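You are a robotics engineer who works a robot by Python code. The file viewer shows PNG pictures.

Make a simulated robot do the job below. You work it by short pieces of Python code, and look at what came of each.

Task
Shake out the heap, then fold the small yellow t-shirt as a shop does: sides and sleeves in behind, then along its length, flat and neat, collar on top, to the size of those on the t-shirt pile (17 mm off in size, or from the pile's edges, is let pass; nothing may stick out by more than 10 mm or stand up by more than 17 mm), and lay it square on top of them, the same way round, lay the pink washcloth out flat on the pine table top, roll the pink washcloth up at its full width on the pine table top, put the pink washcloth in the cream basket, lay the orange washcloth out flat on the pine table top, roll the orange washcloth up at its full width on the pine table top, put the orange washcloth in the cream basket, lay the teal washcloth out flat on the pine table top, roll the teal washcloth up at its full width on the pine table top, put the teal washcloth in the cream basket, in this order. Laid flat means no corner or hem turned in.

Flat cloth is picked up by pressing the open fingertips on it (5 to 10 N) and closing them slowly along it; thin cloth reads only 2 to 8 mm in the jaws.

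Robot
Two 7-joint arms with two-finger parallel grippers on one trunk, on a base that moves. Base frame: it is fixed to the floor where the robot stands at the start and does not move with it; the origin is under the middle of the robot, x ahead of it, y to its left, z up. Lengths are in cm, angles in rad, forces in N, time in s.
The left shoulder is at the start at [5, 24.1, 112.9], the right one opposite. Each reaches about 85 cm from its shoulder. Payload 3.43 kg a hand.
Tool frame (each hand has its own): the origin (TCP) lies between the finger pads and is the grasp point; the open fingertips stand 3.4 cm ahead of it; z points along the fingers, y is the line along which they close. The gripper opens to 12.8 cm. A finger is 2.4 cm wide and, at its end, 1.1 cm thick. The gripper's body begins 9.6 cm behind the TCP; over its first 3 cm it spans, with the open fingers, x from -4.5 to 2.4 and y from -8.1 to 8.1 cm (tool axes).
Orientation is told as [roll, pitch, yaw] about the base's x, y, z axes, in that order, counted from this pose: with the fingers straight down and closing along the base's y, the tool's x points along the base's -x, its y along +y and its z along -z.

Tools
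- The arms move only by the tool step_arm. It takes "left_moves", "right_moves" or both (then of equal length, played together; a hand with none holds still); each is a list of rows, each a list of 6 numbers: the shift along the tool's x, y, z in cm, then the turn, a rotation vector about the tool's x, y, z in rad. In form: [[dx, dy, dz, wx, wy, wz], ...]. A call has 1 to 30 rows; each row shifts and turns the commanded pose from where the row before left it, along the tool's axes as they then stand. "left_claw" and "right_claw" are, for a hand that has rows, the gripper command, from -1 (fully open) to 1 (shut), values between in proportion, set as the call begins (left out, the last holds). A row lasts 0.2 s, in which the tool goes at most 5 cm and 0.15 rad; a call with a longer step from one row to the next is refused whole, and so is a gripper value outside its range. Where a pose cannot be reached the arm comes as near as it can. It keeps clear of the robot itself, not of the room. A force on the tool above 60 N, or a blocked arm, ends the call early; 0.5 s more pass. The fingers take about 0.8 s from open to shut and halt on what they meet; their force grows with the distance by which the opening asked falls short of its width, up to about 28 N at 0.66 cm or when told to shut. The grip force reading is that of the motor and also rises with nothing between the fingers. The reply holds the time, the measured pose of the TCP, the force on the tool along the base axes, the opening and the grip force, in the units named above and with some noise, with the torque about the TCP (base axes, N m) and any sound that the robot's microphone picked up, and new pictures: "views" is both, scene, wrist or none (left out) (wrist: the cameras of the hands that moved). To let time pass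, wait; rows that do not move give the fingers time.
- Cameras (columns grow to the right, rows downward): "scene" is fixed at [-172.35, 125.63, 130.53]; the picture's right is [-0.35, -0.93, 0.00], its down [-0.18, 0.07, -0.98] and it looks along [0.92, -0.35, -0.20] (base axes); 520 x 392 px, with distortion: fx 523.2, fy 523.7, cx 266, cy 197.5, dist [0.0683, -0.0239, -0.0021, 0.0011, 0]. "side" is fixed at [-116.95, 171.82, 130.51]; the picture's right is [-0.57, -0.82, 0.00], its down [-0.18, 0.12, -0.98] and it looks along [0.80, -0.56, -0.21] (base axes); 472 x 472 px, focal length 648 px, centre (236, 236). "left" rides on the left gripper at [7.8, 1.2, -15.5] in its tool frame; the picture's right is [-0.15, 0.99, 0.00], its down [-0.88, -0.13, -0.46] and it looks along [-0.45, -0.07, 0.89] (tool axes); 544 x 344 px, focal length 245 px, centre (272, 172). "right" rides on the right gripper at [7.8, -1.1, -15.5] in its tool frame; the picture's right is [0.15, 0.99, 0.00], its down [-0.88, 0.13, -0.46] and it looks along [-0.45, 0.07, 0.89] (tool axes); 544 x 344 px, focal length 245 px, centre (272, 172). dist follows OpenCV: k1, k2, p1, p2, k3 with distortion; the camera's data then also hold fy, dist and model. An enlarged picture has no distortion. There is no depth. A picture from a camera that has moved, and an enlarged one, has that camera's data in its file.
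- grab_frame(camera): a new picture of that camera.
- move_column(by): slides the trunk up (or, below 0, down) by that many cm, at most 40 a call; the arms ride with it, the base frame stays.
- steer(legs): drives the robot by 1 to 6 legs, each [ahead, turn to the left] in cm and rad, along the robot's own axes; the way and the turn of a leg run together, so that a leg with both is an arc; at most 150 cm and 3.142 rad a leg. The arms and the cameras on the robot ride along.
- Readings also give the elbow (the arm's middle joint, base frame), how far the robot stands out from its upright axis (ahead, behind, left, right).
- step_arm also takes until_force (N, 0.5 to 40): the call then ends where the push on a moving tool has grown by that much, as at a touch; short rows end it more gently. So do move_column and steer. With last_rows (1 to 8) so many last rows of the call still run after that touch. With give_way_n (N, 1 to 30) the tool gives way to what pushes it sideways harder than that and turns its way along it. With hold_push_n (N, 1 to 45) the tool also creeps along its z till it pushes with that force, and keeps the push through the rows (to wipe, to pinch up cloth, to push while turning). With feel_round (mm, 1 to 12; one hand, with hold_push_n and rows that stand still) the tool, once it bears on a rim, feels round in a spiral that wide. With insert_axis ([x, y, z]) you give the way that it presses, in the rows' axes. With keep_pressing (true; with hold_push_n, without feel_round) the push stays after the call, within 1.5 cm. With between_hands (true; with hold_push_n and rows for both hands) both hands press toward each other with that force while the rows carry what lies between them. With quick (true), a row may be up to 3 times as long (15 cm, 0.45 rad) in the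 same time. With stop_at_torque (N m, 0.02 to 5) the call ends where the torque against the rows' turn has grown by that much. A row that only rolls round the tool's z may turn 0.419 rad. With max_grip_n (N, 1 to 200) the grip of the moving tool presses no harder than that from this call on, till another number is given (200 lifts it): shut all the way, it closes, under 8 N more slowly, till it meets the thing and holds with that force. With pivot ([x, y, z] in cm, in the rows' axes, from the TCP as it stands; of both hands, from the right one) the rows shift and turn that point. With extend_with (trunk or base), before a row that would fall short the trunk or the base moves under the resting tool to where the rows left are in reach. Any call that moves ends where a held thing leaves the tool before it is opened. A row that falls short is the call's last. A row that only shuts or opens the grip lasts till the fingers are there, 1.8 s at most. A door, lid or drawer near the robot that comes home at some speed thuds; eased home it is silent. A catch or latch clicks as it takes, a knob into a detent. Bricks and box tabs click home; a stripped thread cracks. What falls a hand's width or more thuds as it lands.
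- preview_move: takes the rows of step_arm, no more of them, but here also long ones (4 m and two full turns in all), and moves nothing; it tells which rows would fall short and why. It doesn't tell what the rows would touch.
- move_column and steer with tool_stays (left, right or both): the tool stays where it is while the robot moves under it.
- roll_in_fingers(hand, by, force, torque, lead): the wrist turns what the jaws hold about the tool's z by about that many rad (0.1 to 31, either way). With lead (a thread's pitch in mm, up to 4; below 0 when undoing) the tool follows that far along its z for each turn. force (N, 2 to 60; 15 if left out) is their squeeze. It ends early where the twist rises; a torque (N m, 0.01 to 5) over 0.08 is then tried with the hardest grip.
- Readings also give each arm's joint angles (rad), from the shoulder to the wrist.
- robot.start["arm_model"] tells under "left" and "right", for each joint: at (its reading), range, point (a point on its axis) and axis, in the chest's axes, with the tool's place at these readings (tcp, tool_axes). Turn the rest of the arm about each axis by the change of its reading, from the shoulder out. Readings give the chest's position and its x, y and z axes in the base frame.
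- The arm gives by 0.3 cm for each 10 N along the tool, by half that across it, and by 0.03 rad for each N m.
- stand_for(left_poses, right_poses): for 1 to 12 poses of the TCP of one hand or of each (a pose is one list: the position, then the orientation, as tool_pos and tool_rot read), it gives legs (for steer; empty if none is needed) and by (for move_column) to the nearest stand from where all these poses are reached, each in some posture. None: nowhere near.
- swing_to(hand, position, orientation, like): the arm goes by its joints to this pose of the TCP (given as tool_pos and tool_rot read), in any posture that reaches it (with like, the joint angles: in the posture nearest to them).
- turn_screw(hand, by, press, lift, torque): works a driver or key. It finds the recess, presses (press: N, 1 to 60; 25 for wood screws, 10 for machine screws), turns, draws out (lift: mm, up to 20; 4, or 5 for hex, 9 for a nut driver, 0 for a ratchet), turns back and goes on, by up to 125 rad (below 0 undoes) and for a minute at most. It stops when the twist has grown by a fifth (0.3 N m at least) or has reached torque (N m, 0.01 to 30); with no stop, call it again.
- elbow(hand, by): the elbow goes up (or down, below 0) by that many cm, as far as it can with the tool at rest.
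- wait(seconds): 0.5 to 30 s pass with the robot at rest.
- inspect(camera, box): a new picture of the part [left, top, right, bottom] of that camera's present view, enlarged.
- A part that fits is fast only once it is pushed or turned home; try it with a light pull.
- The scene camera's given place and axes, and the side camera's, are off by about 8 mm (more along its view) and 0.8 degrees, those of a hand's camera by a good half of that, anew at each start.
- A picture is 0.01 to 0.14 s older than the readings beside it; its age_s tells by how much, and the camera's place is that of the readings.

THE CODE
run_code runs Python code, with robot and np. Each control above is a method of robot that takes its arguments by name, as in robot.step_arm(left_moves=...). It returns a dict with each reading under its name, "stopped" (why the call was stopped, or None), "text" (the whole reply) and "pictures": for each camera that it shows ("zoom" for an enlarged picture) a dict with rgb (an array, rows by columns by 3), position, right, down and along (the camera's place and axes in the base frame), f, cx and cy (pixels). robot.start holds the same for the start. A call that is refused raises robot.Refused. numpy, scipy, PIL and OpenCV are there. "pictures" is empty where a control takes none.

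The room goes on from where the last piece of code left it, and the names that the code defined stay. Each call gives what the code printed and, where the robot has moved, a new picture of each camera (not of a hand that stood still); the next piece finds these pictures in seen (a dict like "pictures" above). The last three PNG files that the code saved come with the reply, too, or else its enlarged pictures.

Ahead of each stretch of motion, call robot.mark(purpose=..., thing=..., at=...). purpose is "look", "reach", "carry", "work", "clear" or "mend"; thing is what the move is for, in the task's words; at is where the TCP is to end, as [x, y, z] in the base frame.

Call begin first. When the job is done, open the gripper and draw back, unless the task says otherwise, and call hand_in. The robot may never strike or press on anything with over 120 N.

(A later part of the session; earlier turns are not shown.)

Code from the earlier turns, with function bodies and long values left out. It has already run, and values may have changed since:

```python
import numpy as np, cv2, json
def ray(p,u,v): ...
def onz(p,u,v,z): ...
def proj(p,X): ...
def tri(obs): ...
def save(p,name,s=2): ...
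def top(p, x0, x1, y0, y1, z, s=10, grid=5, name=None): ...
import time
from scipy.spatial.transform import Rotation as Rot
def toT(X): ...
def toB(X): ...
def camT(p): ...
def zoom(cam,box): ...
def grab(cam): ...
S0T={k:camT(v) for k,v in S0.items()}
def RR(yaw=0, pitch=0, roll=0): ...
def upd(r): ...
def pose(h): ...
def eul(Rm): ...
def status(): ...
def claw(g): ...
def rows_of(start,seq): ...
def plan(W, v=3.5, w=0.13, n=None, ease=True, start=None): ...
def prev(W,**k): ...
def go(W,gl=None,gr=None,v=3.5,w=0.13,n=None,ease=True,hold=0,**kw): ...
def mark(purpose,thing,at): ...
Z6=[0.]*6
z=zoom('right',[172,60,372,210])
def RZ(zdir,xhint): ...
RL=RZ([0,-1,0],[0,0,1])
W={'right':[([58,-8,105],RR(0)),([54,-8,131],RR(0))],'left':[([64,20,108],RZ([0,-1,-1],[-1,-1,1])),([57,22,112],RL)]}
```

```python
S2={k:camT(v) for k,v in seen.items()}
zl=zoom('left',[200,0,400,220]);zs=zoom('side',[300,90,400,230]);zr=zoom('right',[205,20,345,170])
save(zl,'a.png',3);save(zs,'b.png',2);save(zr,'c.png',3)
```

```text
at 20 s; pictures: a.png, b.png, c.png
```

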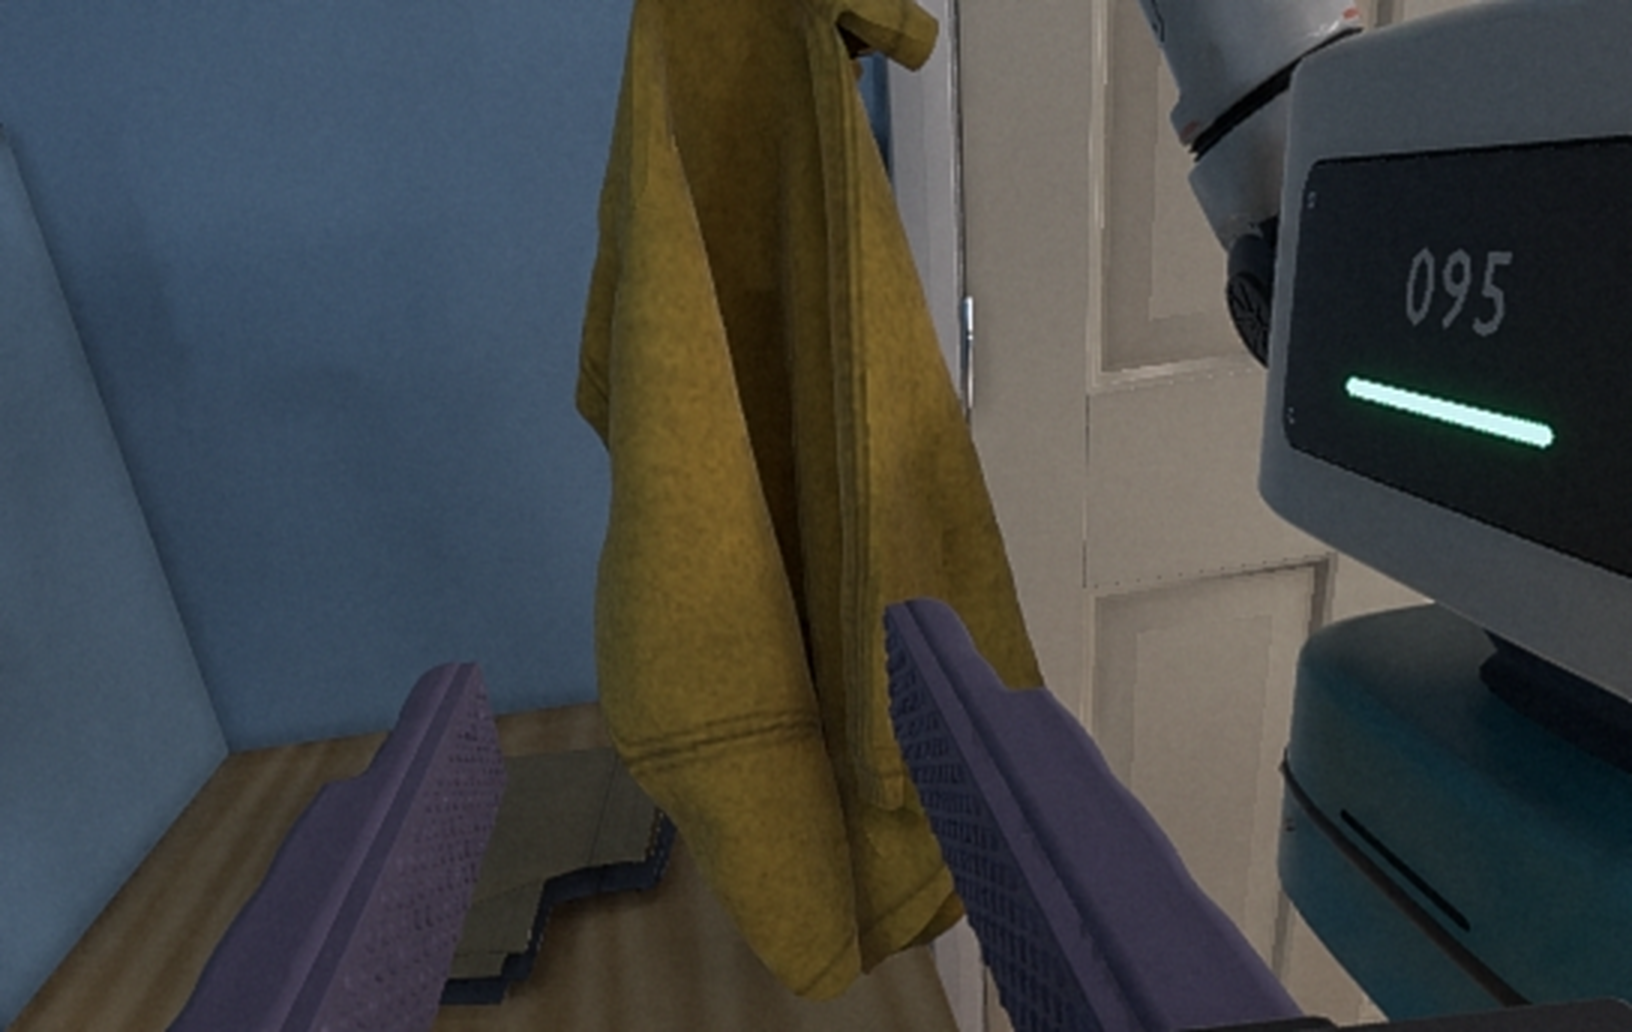

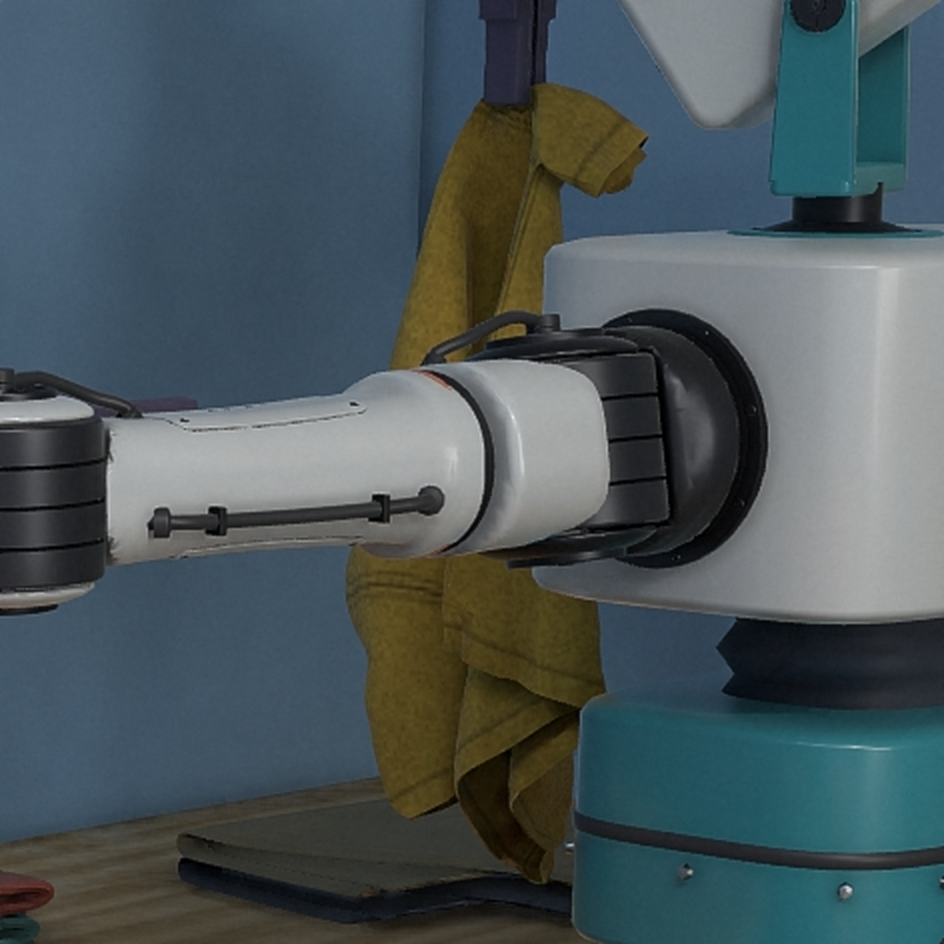

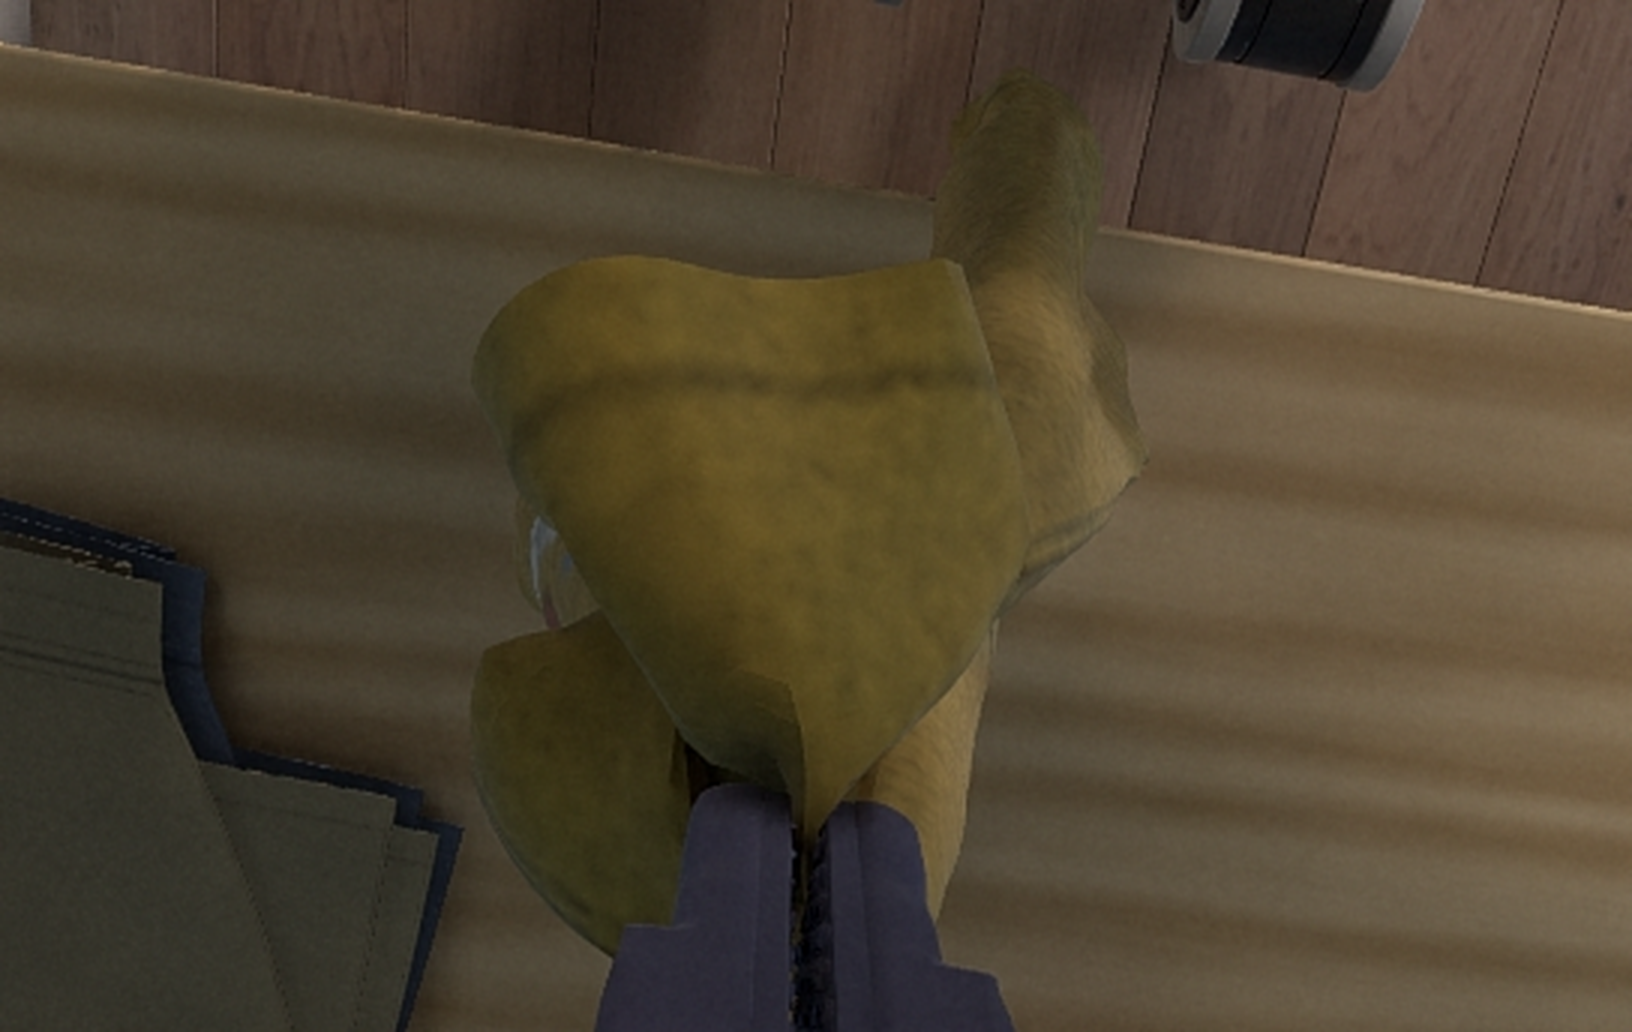

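```python
print('seam mid',tri([(zl,720/3,742/3),(zs,385/2,585/2)]))
print('seam far',tri([(zl,618/3,755/3),(zs,348/2,598/2)]))
print('cuff',tri([(zl,820/3,997/3),(zs,410/2,818/2)]))
print('hem corner',tri([(zl,880/3,808/3),(zs,460/2,660/2)]))
for tilt in [20,35,50]:
  for yaw in [70,90]:
    Rr=Rot.from_euler('y',-tilt,degrees=True).as_matrix()@RR(yaw)
    print(tilt,yaw,end=' ');prev({'right':[([56,-10,129],Rr)]})
```

```text
seam mid (array([ 57.44,  -4.14, 100.77]), [array([-0.7,  3.8]), array([ 2.3, -3.8])])
seam far (array([61.97, -6.72, 99.52]), [array([-1. ,  4.8]), array([ 3.1, -4.8])])
cuff (array([54.75, -3.75, 88.07]), [array([-1.1,  3.1]), array([ 2.9, -2.9])])
hem corner (array([51.44, -3.29, 97.31]), [array([-0.8,  3.7]), array([ 2.4, -3.7])])
20 70 12 right hand would fall short: row 11 (row 11: joint 6, 7 at its end (1 is at the shoulder); short by 0.3 cm and 0.087 rad; another posture of the arm reaches the last pose; with extend_with the robot looks for a place from which the rows are in reach)
20 90 14 right hand would fall short: row 10, 11, 12, 13 (row 10: joint 6, 7 at its end (1 is at the shoulder); short by 0.4 cm and 0.14 rad; another posture of the arm reaches the last pose; with extend_with the robot looks for a place from which the rows are in reach)
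35 70 12 every row is in reach
35 90 15 right hand would fall short: row 12, 13, 14 (row 12: joint 6, 7 at its end (1 is at the shoulder); short by 0.3 cm and 0.105 rad; another posture of the arm reaches the last pose; with extend_with the robot looks for a place from which the rows are in reach)
50 70 13 every row is in reach
50 90 15 right hand would fall short: row 13, 14 (row 13: joint 6, 7 at its end (1 is at the shoulder); short by 0.3 cm and 0.122 rad; another posture of the arm reaches the last pose; with extend_with the robot looks for a place from which the rows are in reach)
at 21 s; pictures: scene, left, side
```

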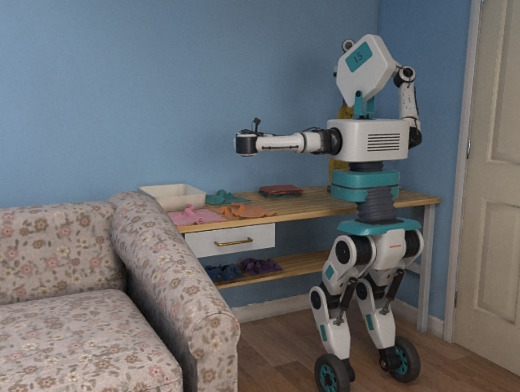

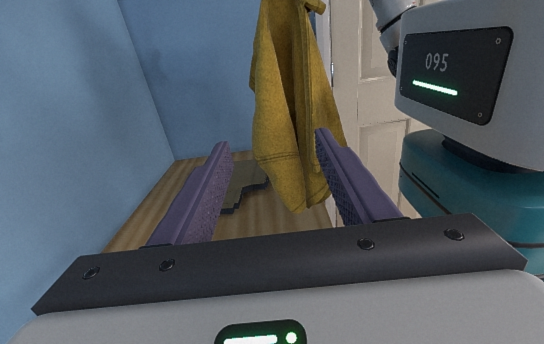

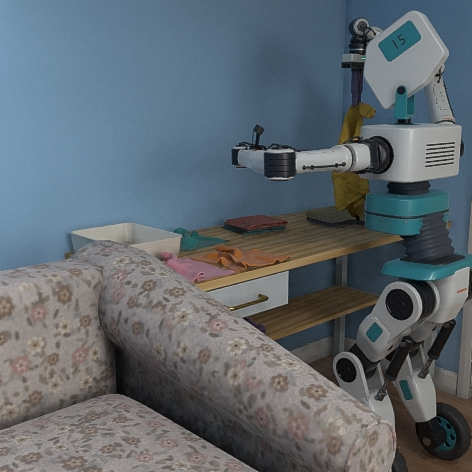

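```python
def Ry(a): return Rot.from_euler('y',a,degrees=True).as_matrix()
def Rx(a): return Rot.from_euler('x',a,degrees=True).as_matrix()
def Rz(a): return Rot.from_euler('z',a,degrees=True).as_matrix()
mark('reach','yellow t-shirt',[60,14,104])
go({'right':[([57,-10,130],Ry(-35)@RR(70))],'left':[([60,14,104],RL)]},v=2.5,w=0.11,hold=3);status()
time.sleep(2)
zl=zoom('left',[150,0,390,220]);zs=zoom('side',[300,90,400,230])
save(zl,'a.png',3);save(zs,'b.png',2)
```

```text
["left joints allow a turn about the tool's z of: [2.094, -5.236]", "right joints allow a turn about the tool's z of: [6.109, 0.0]"]
left p [ 59.94  13.98 103.9 ] ypr [140.1  89.8  50.1] gap 6.97 gf 0.1 F [ 0.2  5.4 -3.6] q [1.29, 1.244, -1.532, 1.934, -0.017, 0.878, -1.803] elb [ 36.  55. 110.]
right p [ 56.83  -9.91 129.93] ypr [ 70.5 -12.  -32. ] gap 0.25 gf 27.5 F [ 0.8  0.6 -0.5] q [2.386, 0.508, -1.206, 1.714, -1.29, 2.009, -3.011] elb [ 43. -35. 134.]
t 24.2 stopped None chest [ 19.76   2.3  112.9 ]
at 27 s; pictures: scene, right, left, side, a.png, b.png
```

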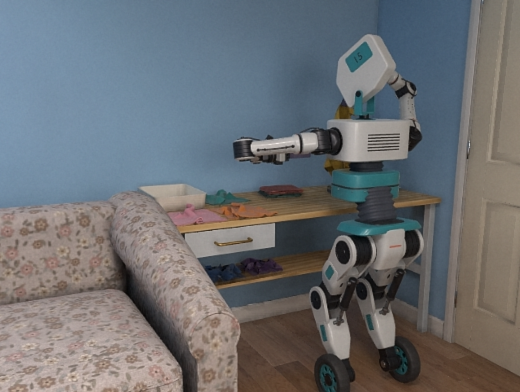

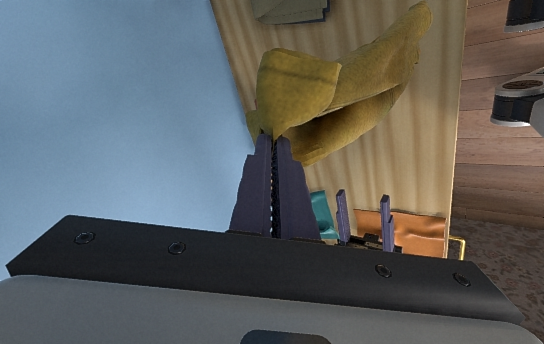

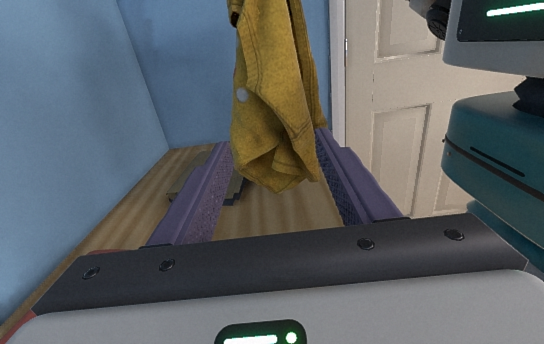

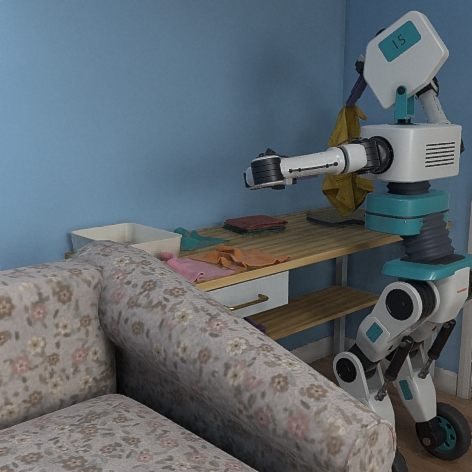

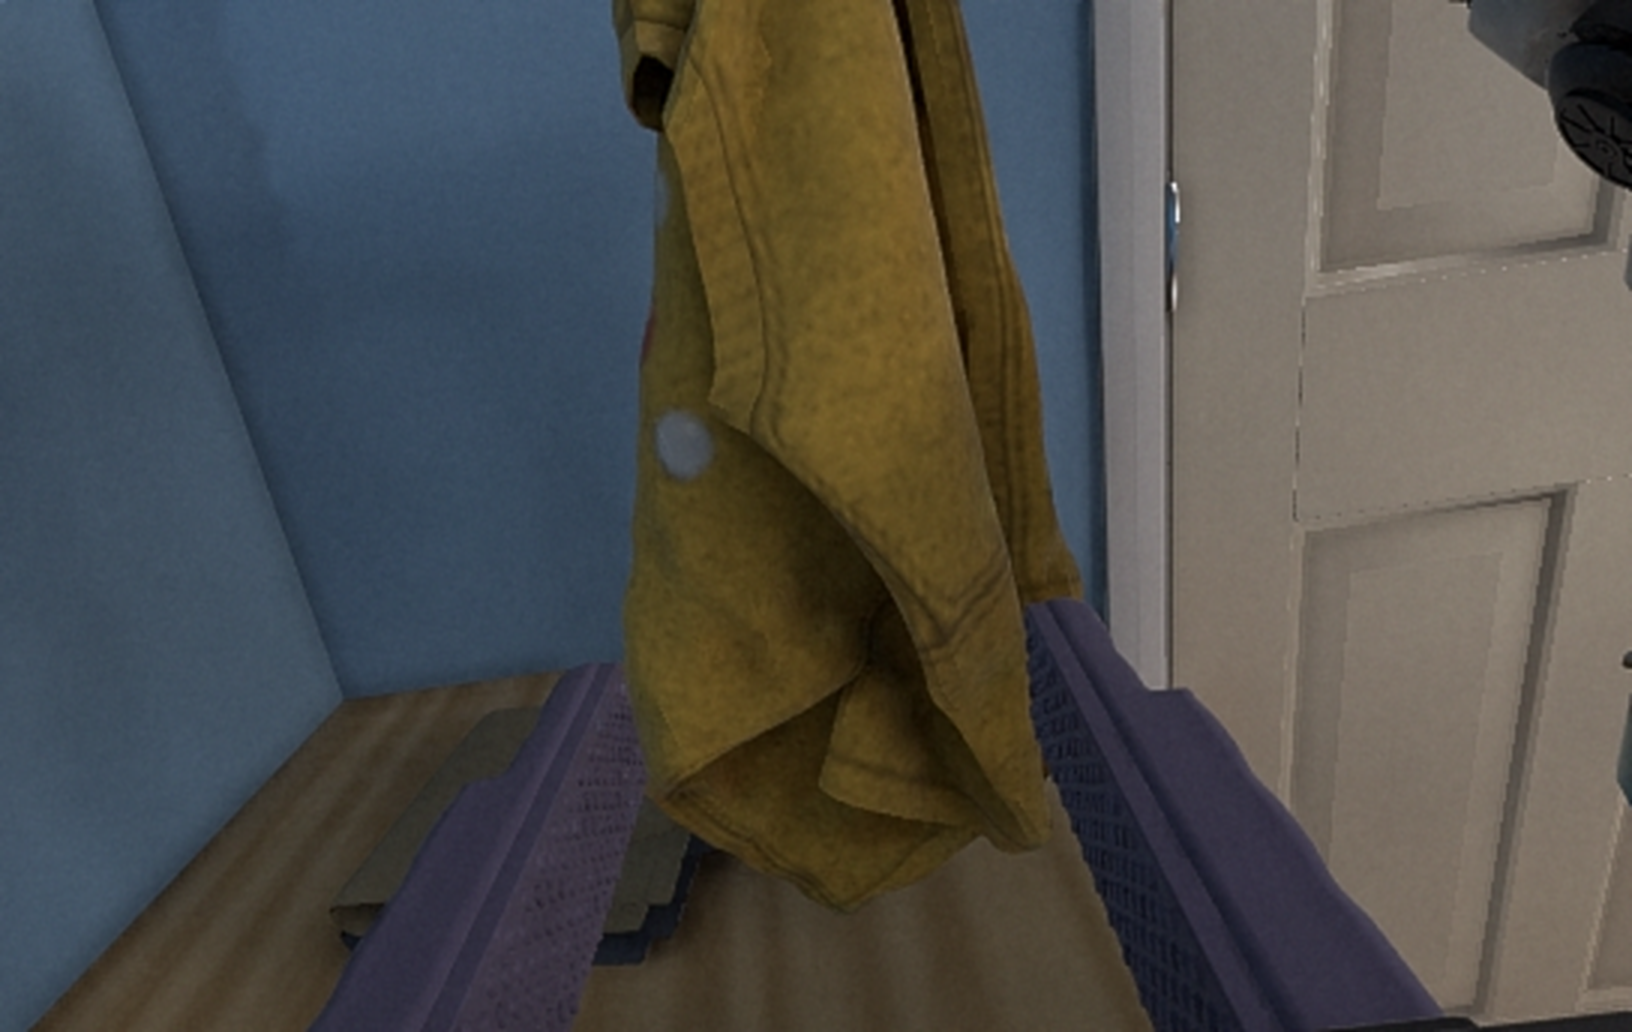

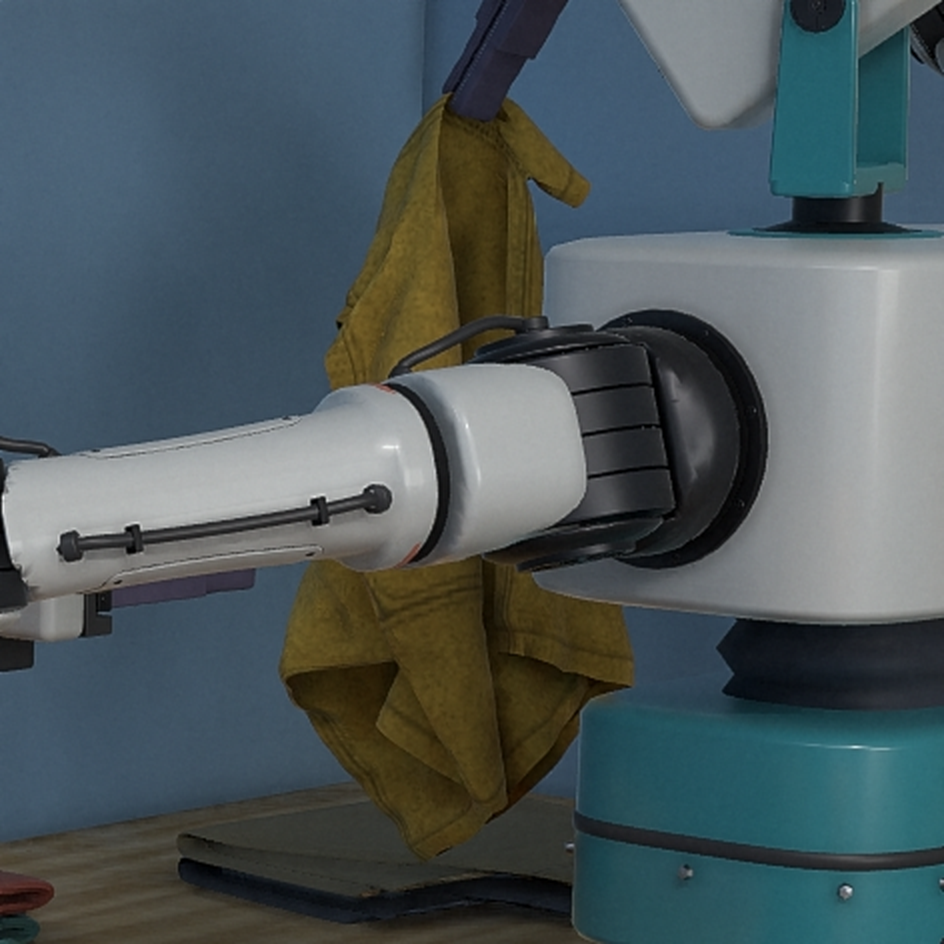

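```python
zl2=zoom('left',[260,80,340,160]);zs2=zoom('side',[320,160,380,220]);zr2=zoom('right',[230,60,400,200])
save(zl2,'a.png',2);save(zs2,'b.png',2);save(zr2,'c.png',2)
print('seam edge',tri([(zl,925/3,655/3),(zs,380/2,612/2)]))
print('cuff',tri([(zl,1020/3,850/3),(zs,490/2,818/2)]))
print('cuff2',tri([(zl,822/3,788/3),(zs,378/2,728/2)]))
print('hem',tri([(zl,845/3,910/3),(zs,425/2,860/2)]))
print('hem2',tri([(zl,660/3,800/3),(zs,282/2,675/2)]))
status()
```

```text
seam edge (array([57.64, -3.83, 99.13]), [array([-0.2,  3. ]), array([ 1.1, -2.4])])
cuff (array([ 54.59, -10.77,  87.43]), [array([-1.1,  4.8]), array([ 3.2, -4.5])])
cuff2 (array([62.05, -9.88, 91.77]), [array([-1.1,  5.1]), array([ 3.1, -4.6])])
hem (array([ 62.27, -14.81,  83.25]), [array([-0.9,  3. ]), array([ 2.5, -2.8])])
hem2 (array([67.5 , -7.3 , 93.99]), [array([-0. ,  0.2]), array([ 0.2, -0.3])])
left p [ 59.94  13.98 103.9 ] ypr [140.1  89.8  50.1] gap 6.97 gf 0.1 F [ 0.2  5.4 -3.6] q [1.29, 1.244, -1.532, 1.934, -0.017, 0.878, -1.803] elb [ 36.  55. 110.]
right p [ 56.83  -9.91 129.93] ypr [ 70.5 -12.  -32. ] gap 0.25 gf 27.5 F [ 0.8  0.6 -0.5] q [2.386, 0.508, -1.206, 1.714, -1.29, 2.009, -3.011] elb [ 43. -35. 134.]
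t 24.2 stopped None chest [ 19.76   2.3  112.9 ]
at 27 s; pictures: a.png, b.png, c.png
```

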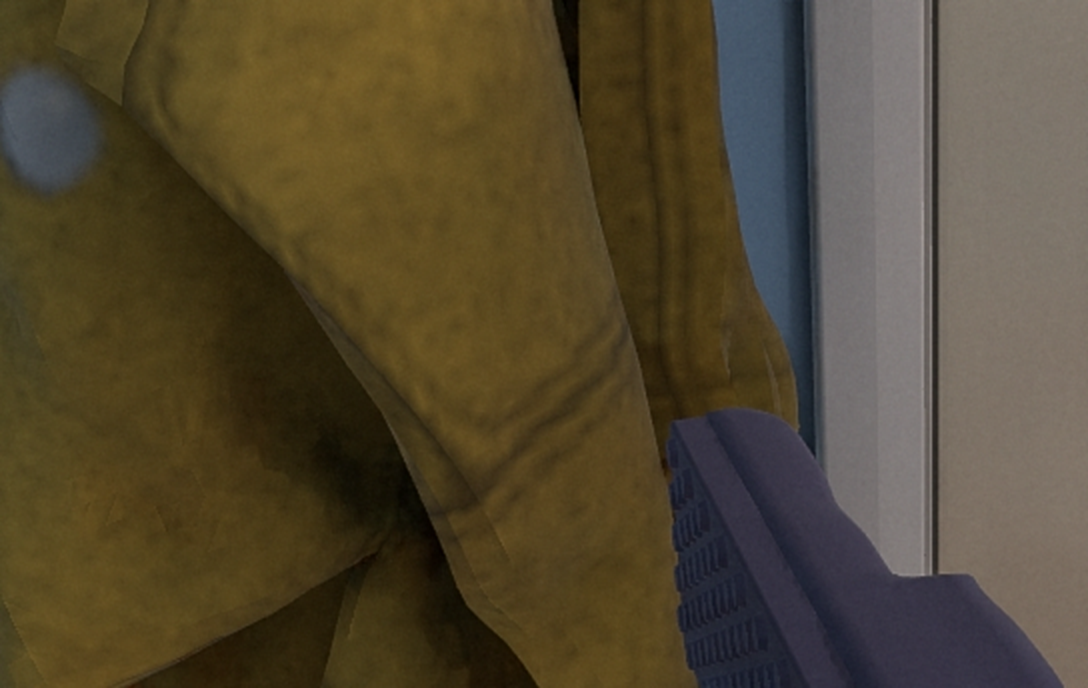

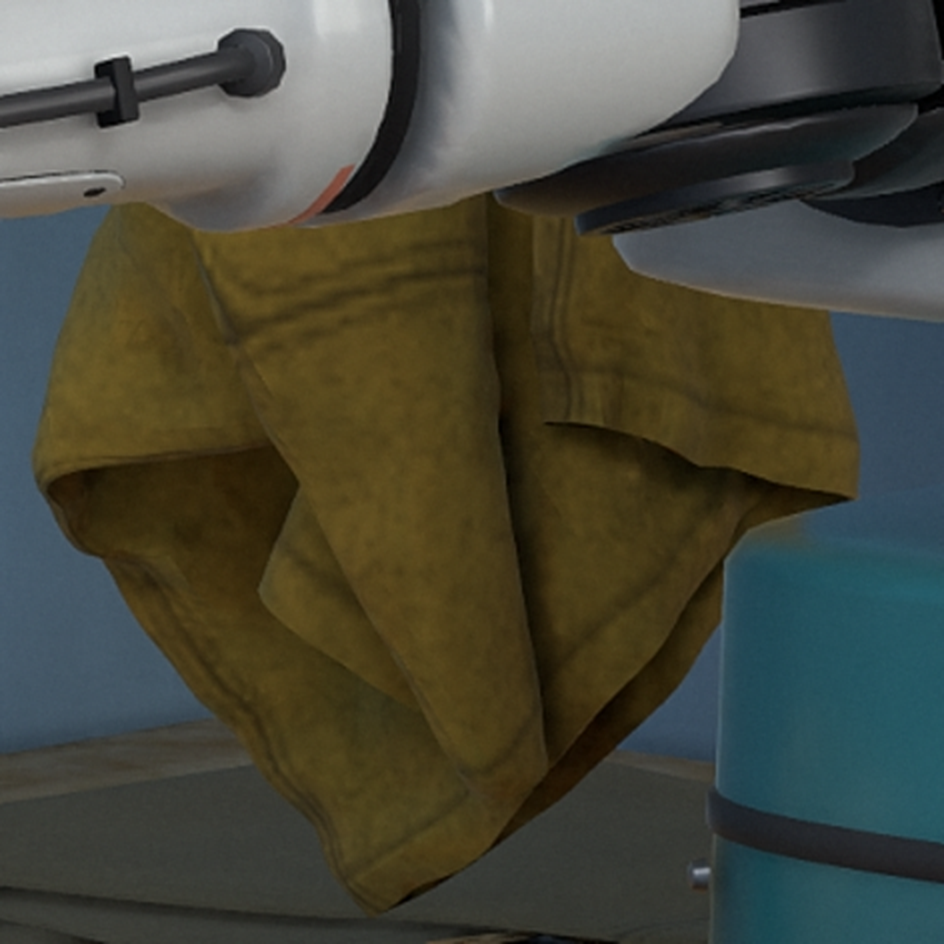

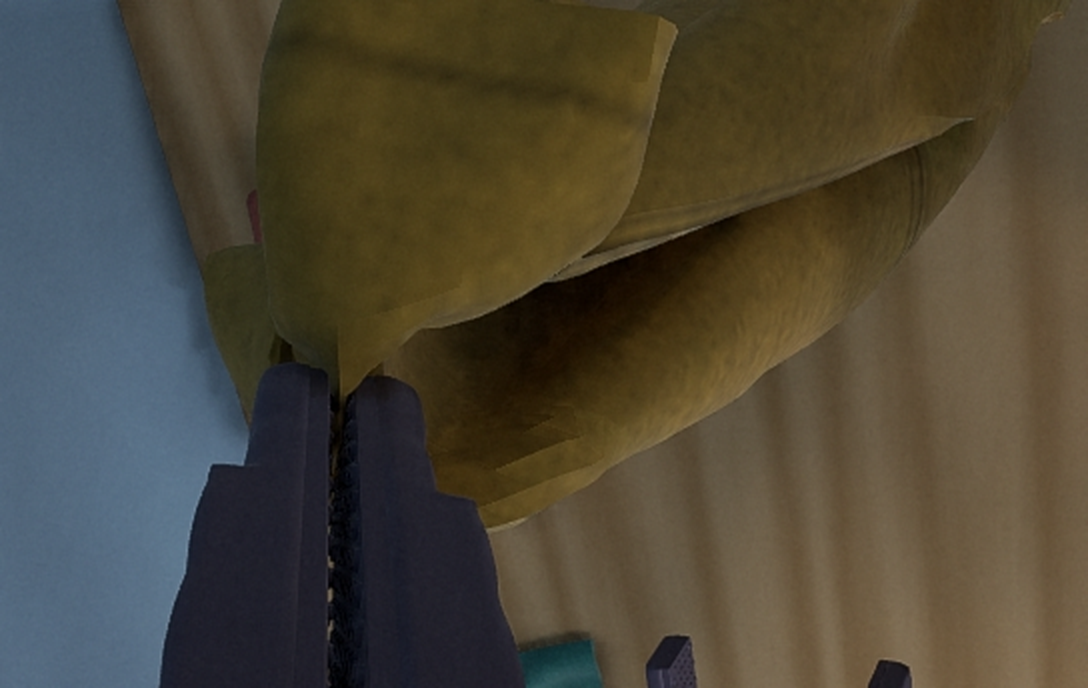

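```python
from scipy.optimize import least_squares
def tip(h):
    p,Rm=pose(h);return p+3.4*Rm[:,2]
print(tip('right'),proj(zs,tip('right'))*2, 'seen ~ (468,110)')
sd0=S0T['side']
zt=zoom('side',[170,205,310,290]);save(zt,'a.png',3)
for X in [[71.73,35.79,77.95],[77.87,50.65,78.62],[46.7,34.3,78.6]]: print(proj(zt,X)*3)
zf=zoom('side',[335,85,375,125]);save(zf,'b.png',1);print(proj(zf,tip('right')))
```

```text
[ 58.73  -9.95 127.11] [[454.28  87.1 ]] seen ~ (468,110)
[[628.14 690.11]]
[[184.3  708.06]]
[[1182.05  794.27]]
[[145.81 211.55]]
at 27 s; pictures: a.png, b.png
```

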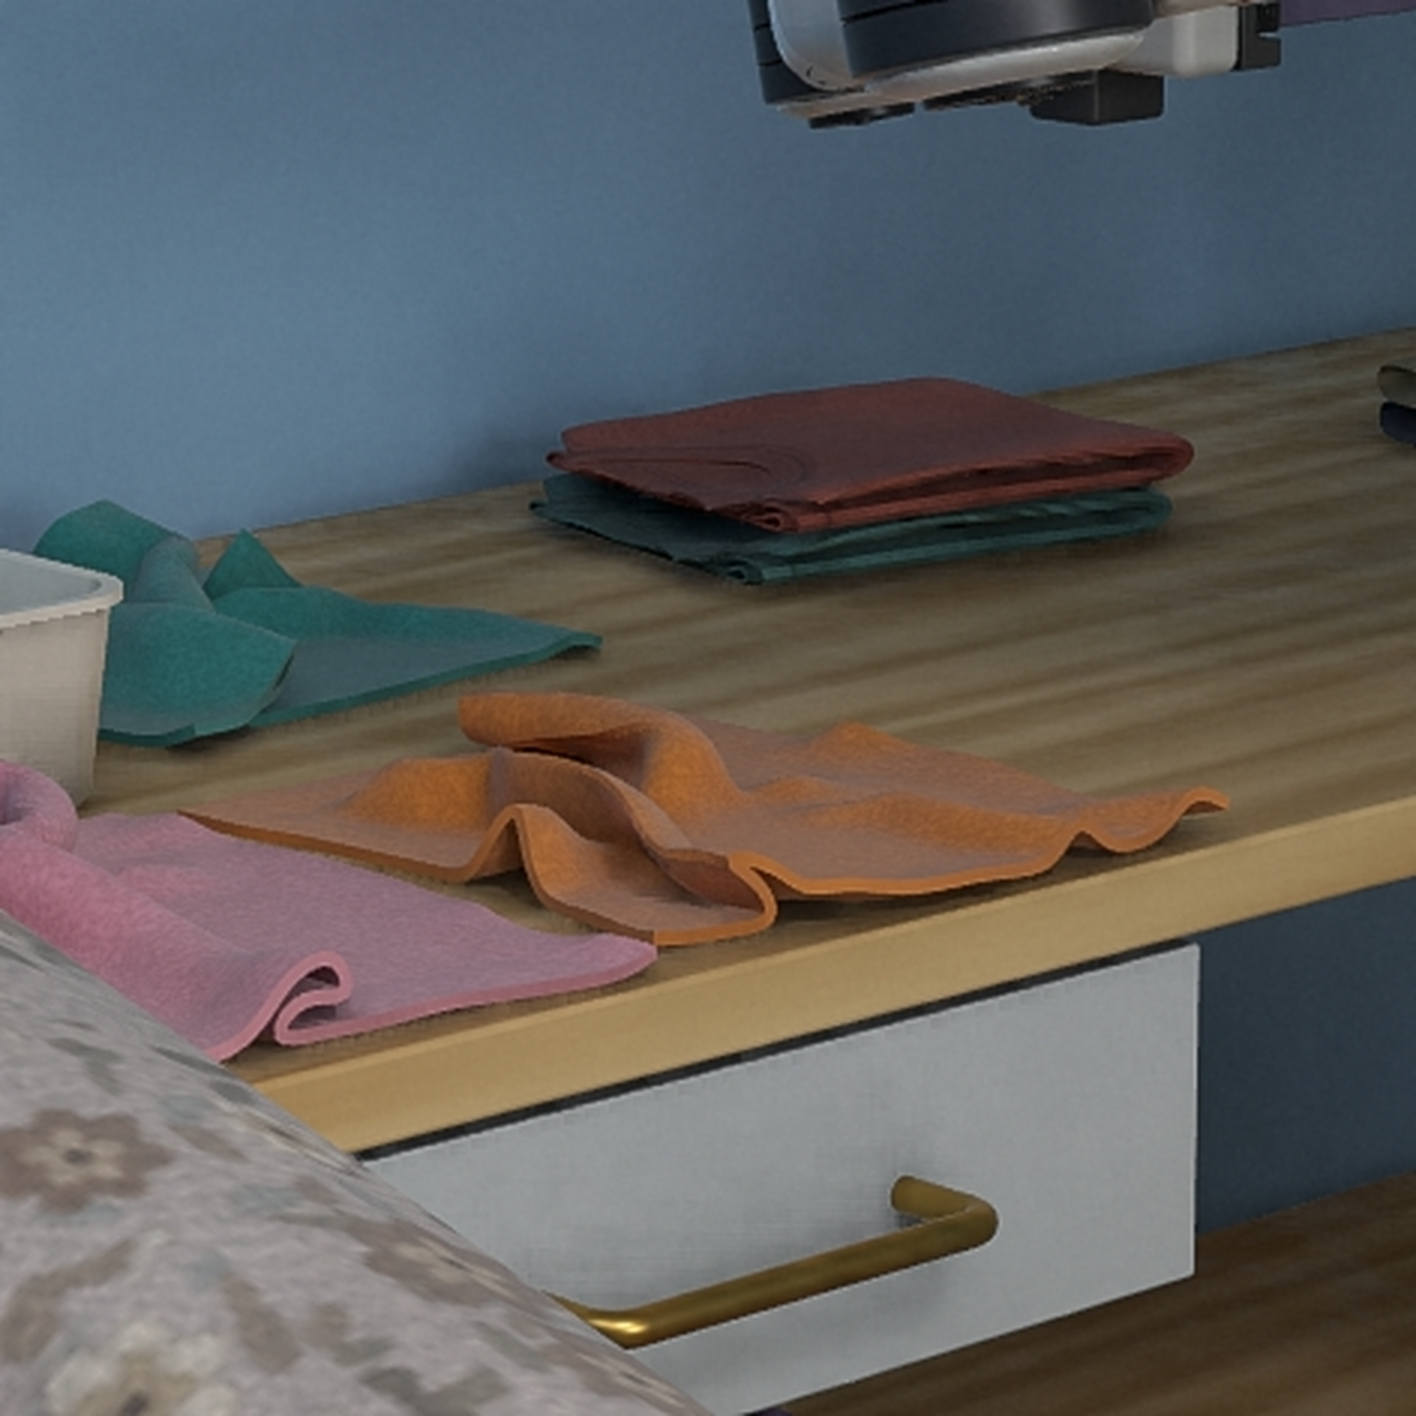

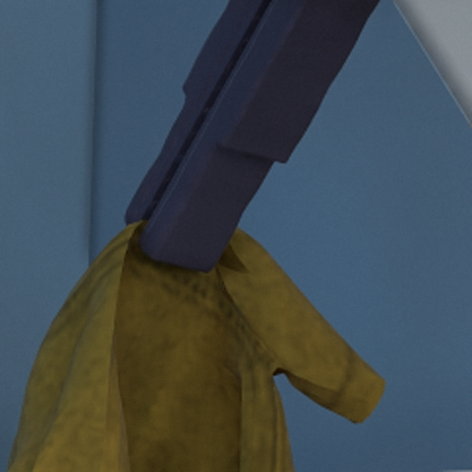

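```python
def fixside(p):
    q=dict(p);q['cx']=p['cx']+1.8*p['f']/648.4;q['cy']=p['cy']+2.4*p['f']/648.4;return q
zs2c=fixside(zs2);zsc=fixside(zs)
print('seam edge',tri([(zl2,478/2,500/2),(zs2c,238/2,345/2)]))
print('cuff',tri([(zl,1020/3,850/3),(zsc,490/2,818/2)]))
print('cuff2',tri([(zl,822/3,788/3),(zsc,378/2,728/2)]))
print('hem',tri([(zl,845/3,910/3),(zsc,425/2,860/2)]))
print('seam back',tri([(zl2,628/2,345/2),(zs2c,487/2,272/2),(zr2,925/2,200/2)]))
print('edge below',tri([(zl2,500/2,570/2),(zs2c,270/2,440/2)]))
print('hem corner',tri([(zr2,970/2,120/2),(zs2c,548/2,423/2)]))
```

```text
seam edge (array([57.81, -2.32, 99.82]), [array([-0.9, 12. ]), array([ 3.4, -7.8])])
cuff (array([54.67, -9.55, 88.33]), [array([-0.8,  3.5]), array([ 2.3, -3.2])])
cuff2 (array([61.87, -8.34, 92.72]), [array([-0.8,  3.7]), array([ 2.1, -3.2])])
hem (array([ 62.1 , -13.29,  84.33]), [array([-0.7,  2.2]), array([ 1.8, -2.1])])
seam back (array([ 54.48,  -6.42, 101.21]), [array([ 7.2, -2. ]), array([-9. , -1.6]), array([ 1.9, -4.9])])
edge below (array([57.61, -3.6 , 97.74]), [array([-2.3, 20.3]), array([  6.5, -13.6])])
hem corner (array([53.57, -7.83, 97.65]), [array([ 5.8, -4.7]), array([-8.2, -2.7])])
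at 27 s; pictures: none, as the robot has not moved
```

```python
d=np.array([-0.45,-0.89,0]);d/=np.linalg.norm(d);E=np.array([57.6,-3.4,98.2]);RG=RZ(d,[0,0,1])
mark('reach','yellow t-shirt',E-1.1*d)
go({'left':[(E-7.5*d,RG)]},gl=4.5,v=2.5);status()
zl3=zoom('left',[172,40,372,200]);save(zl3,'a.png',3)
print(proj(zl3,E)*3)
```

```text
["left joints allow a turn about the tool's z of: [1.745, -5.236]"]
left p [60.99  3.25 98.29] ypr [ -8.9  89.8 -72.2] gap 4.47 gf 0.1 F [ 1.9  5.6 -3.3] q [1.29, 0.648, -1.602, 1.407, -0.117, 1.262, -1.819] elb [ 50.  44. 106.]
right p [ 56.83  -9.89 129.93] ypr [ 70.5 -12.  -32. ] gap 0.25 gf 27.7 F [ 0.9  0.3 -0.3] q [2.386, 0.506, -1.208, 1.712, -1.29, 2.011, -3.012] elb [ 43. -35. 134.]
t 29.0 stopped None chest [ 19.76   2.3  112.83]
[[818.83 624.5 ]]
at 29 s; pictures: scene, left, side, a.png
```

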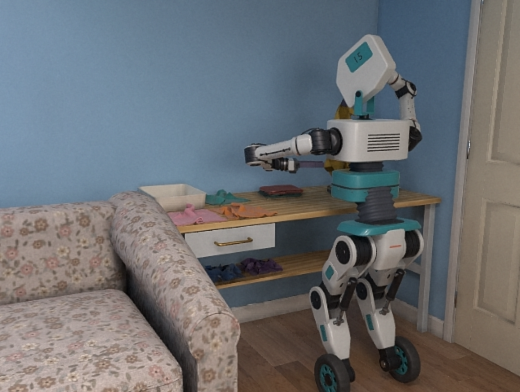

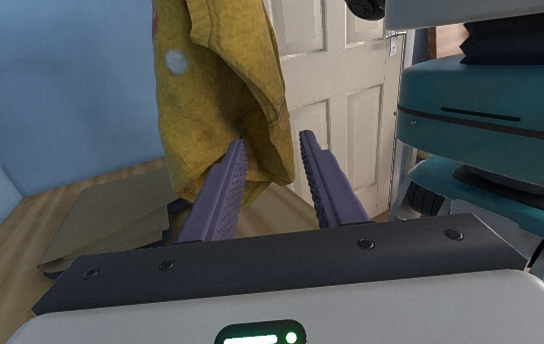

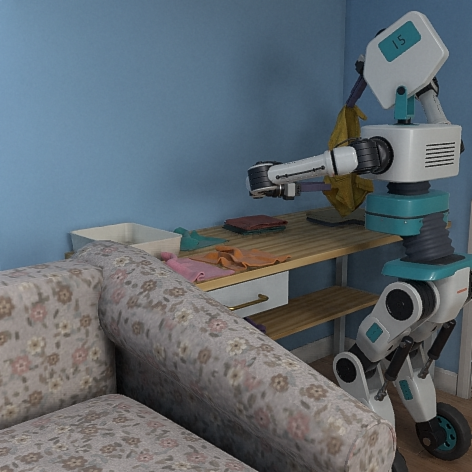

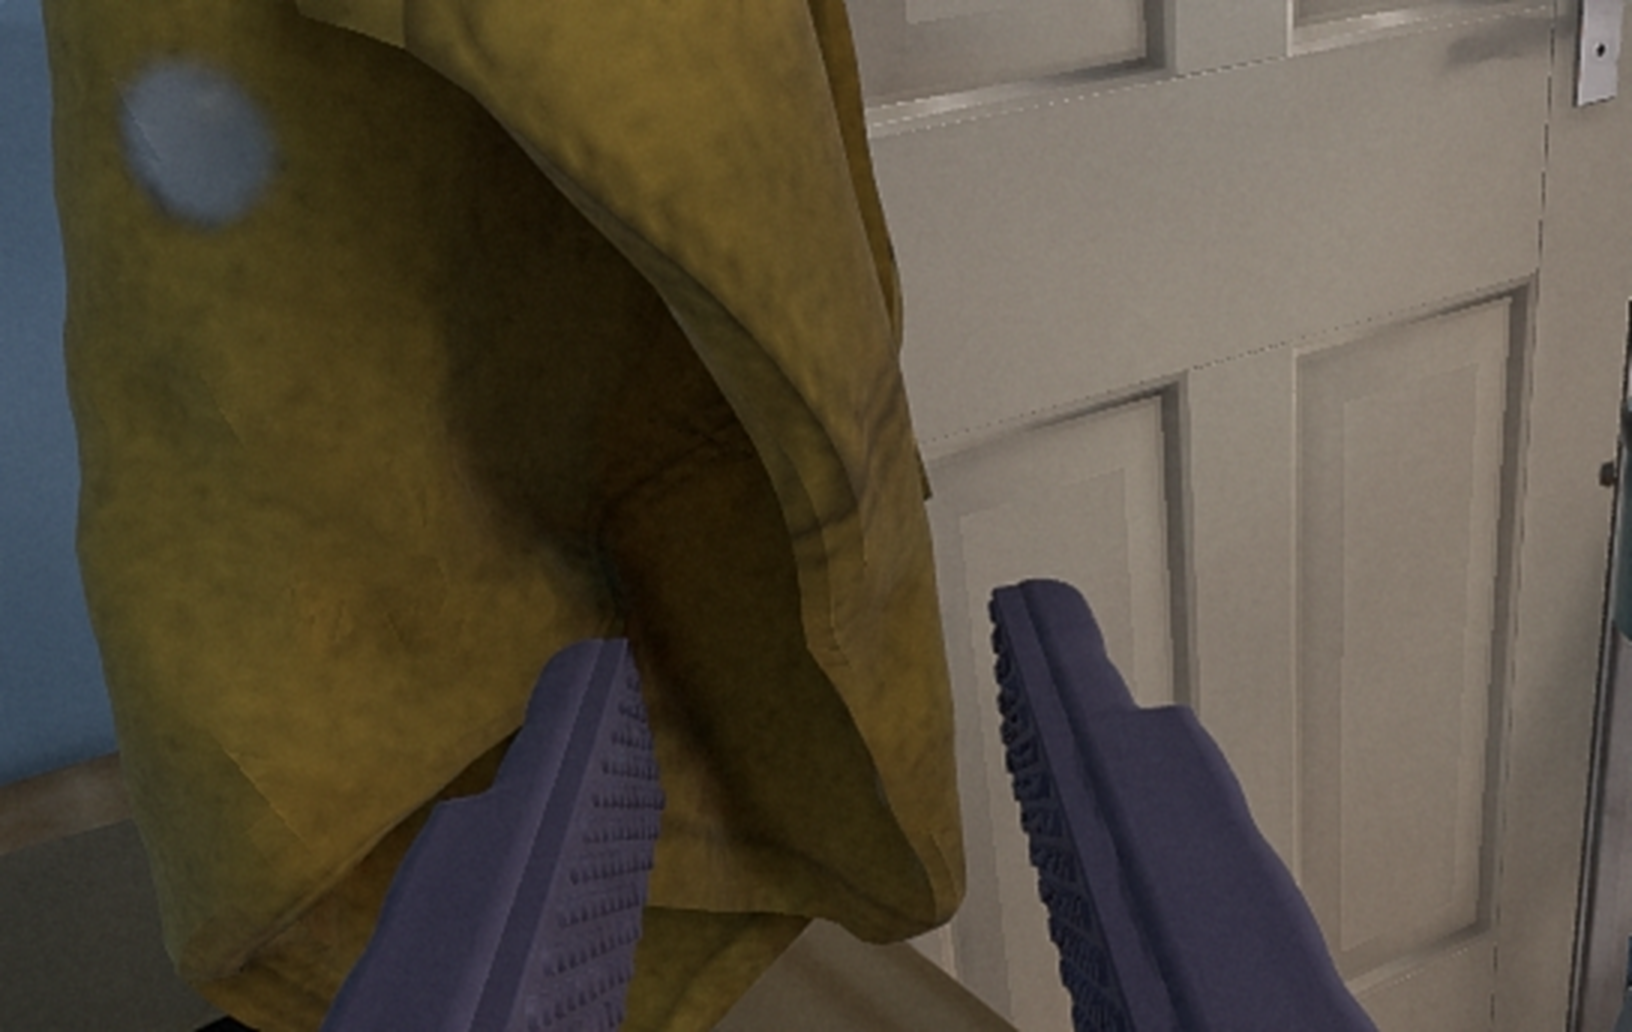

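```python
Sx,res=tri([(zl2,478/2,500/2),(zl3,856/3,510/3)]);print(Sx,res)
print(tri([(zl2,510/2,562/2),(zl3,866/3,575/3)]))
E2=Sx+np.array([-0.4,-0.7,-1.6]);print(E2)
if np.linalg.norm(E2-E)<3:
    mark('reach','yellow t-shirt',E2-0.9*d)
    go({'left':[(E2-0.9*d,RG)]},v=1.8)
    mark('work','yellow t-shirt',E2-0.9*d)
    r=upd(robot.step_arm(left_moves=[Z6],left_claw=1,max_grip_n=200));status()
    z=zoom('left',[172,40,372,200]);save(z,'a.png',2)
```

```text
[ 57.75  -1.29 100.49] [array([0.9, 2.9]), array([-0.9, -2.2])]
(array([57.34, -2.05, 99.21]), [array([ 0.1, -0.1]), array([0., 0.])])
[57.35 -1.99 98.89]
["left joints allow a turn about the tool's z of: [1.745, -5.411]"]
left p [57.79 -1.14 98.84] ypr [-156.1   89.6  140.6] gap 0.25 gf 27.7 F [ 1.2  3.5 -2.9] q [1.271, 0.621, -1.59, 1.553, -0.134, 1.089, -1.791] elb [ 50.  43. 105.]
right p [ 56.83  -9.9  129.92] ypr [ 70.5 -12.  -32. ] gap 0.25 gf 27.3 F [ 1.5 -0.2  0. ] q [2.386, 0.506, -1.208, 1.712, -1.29, 2.011, -3.012] elb [ 43. -35. 134.]
t 31.5 stopped None chest [ 19.76   2.3  112.83]
at 32 s; pictures: scene, left, side, a.png
```

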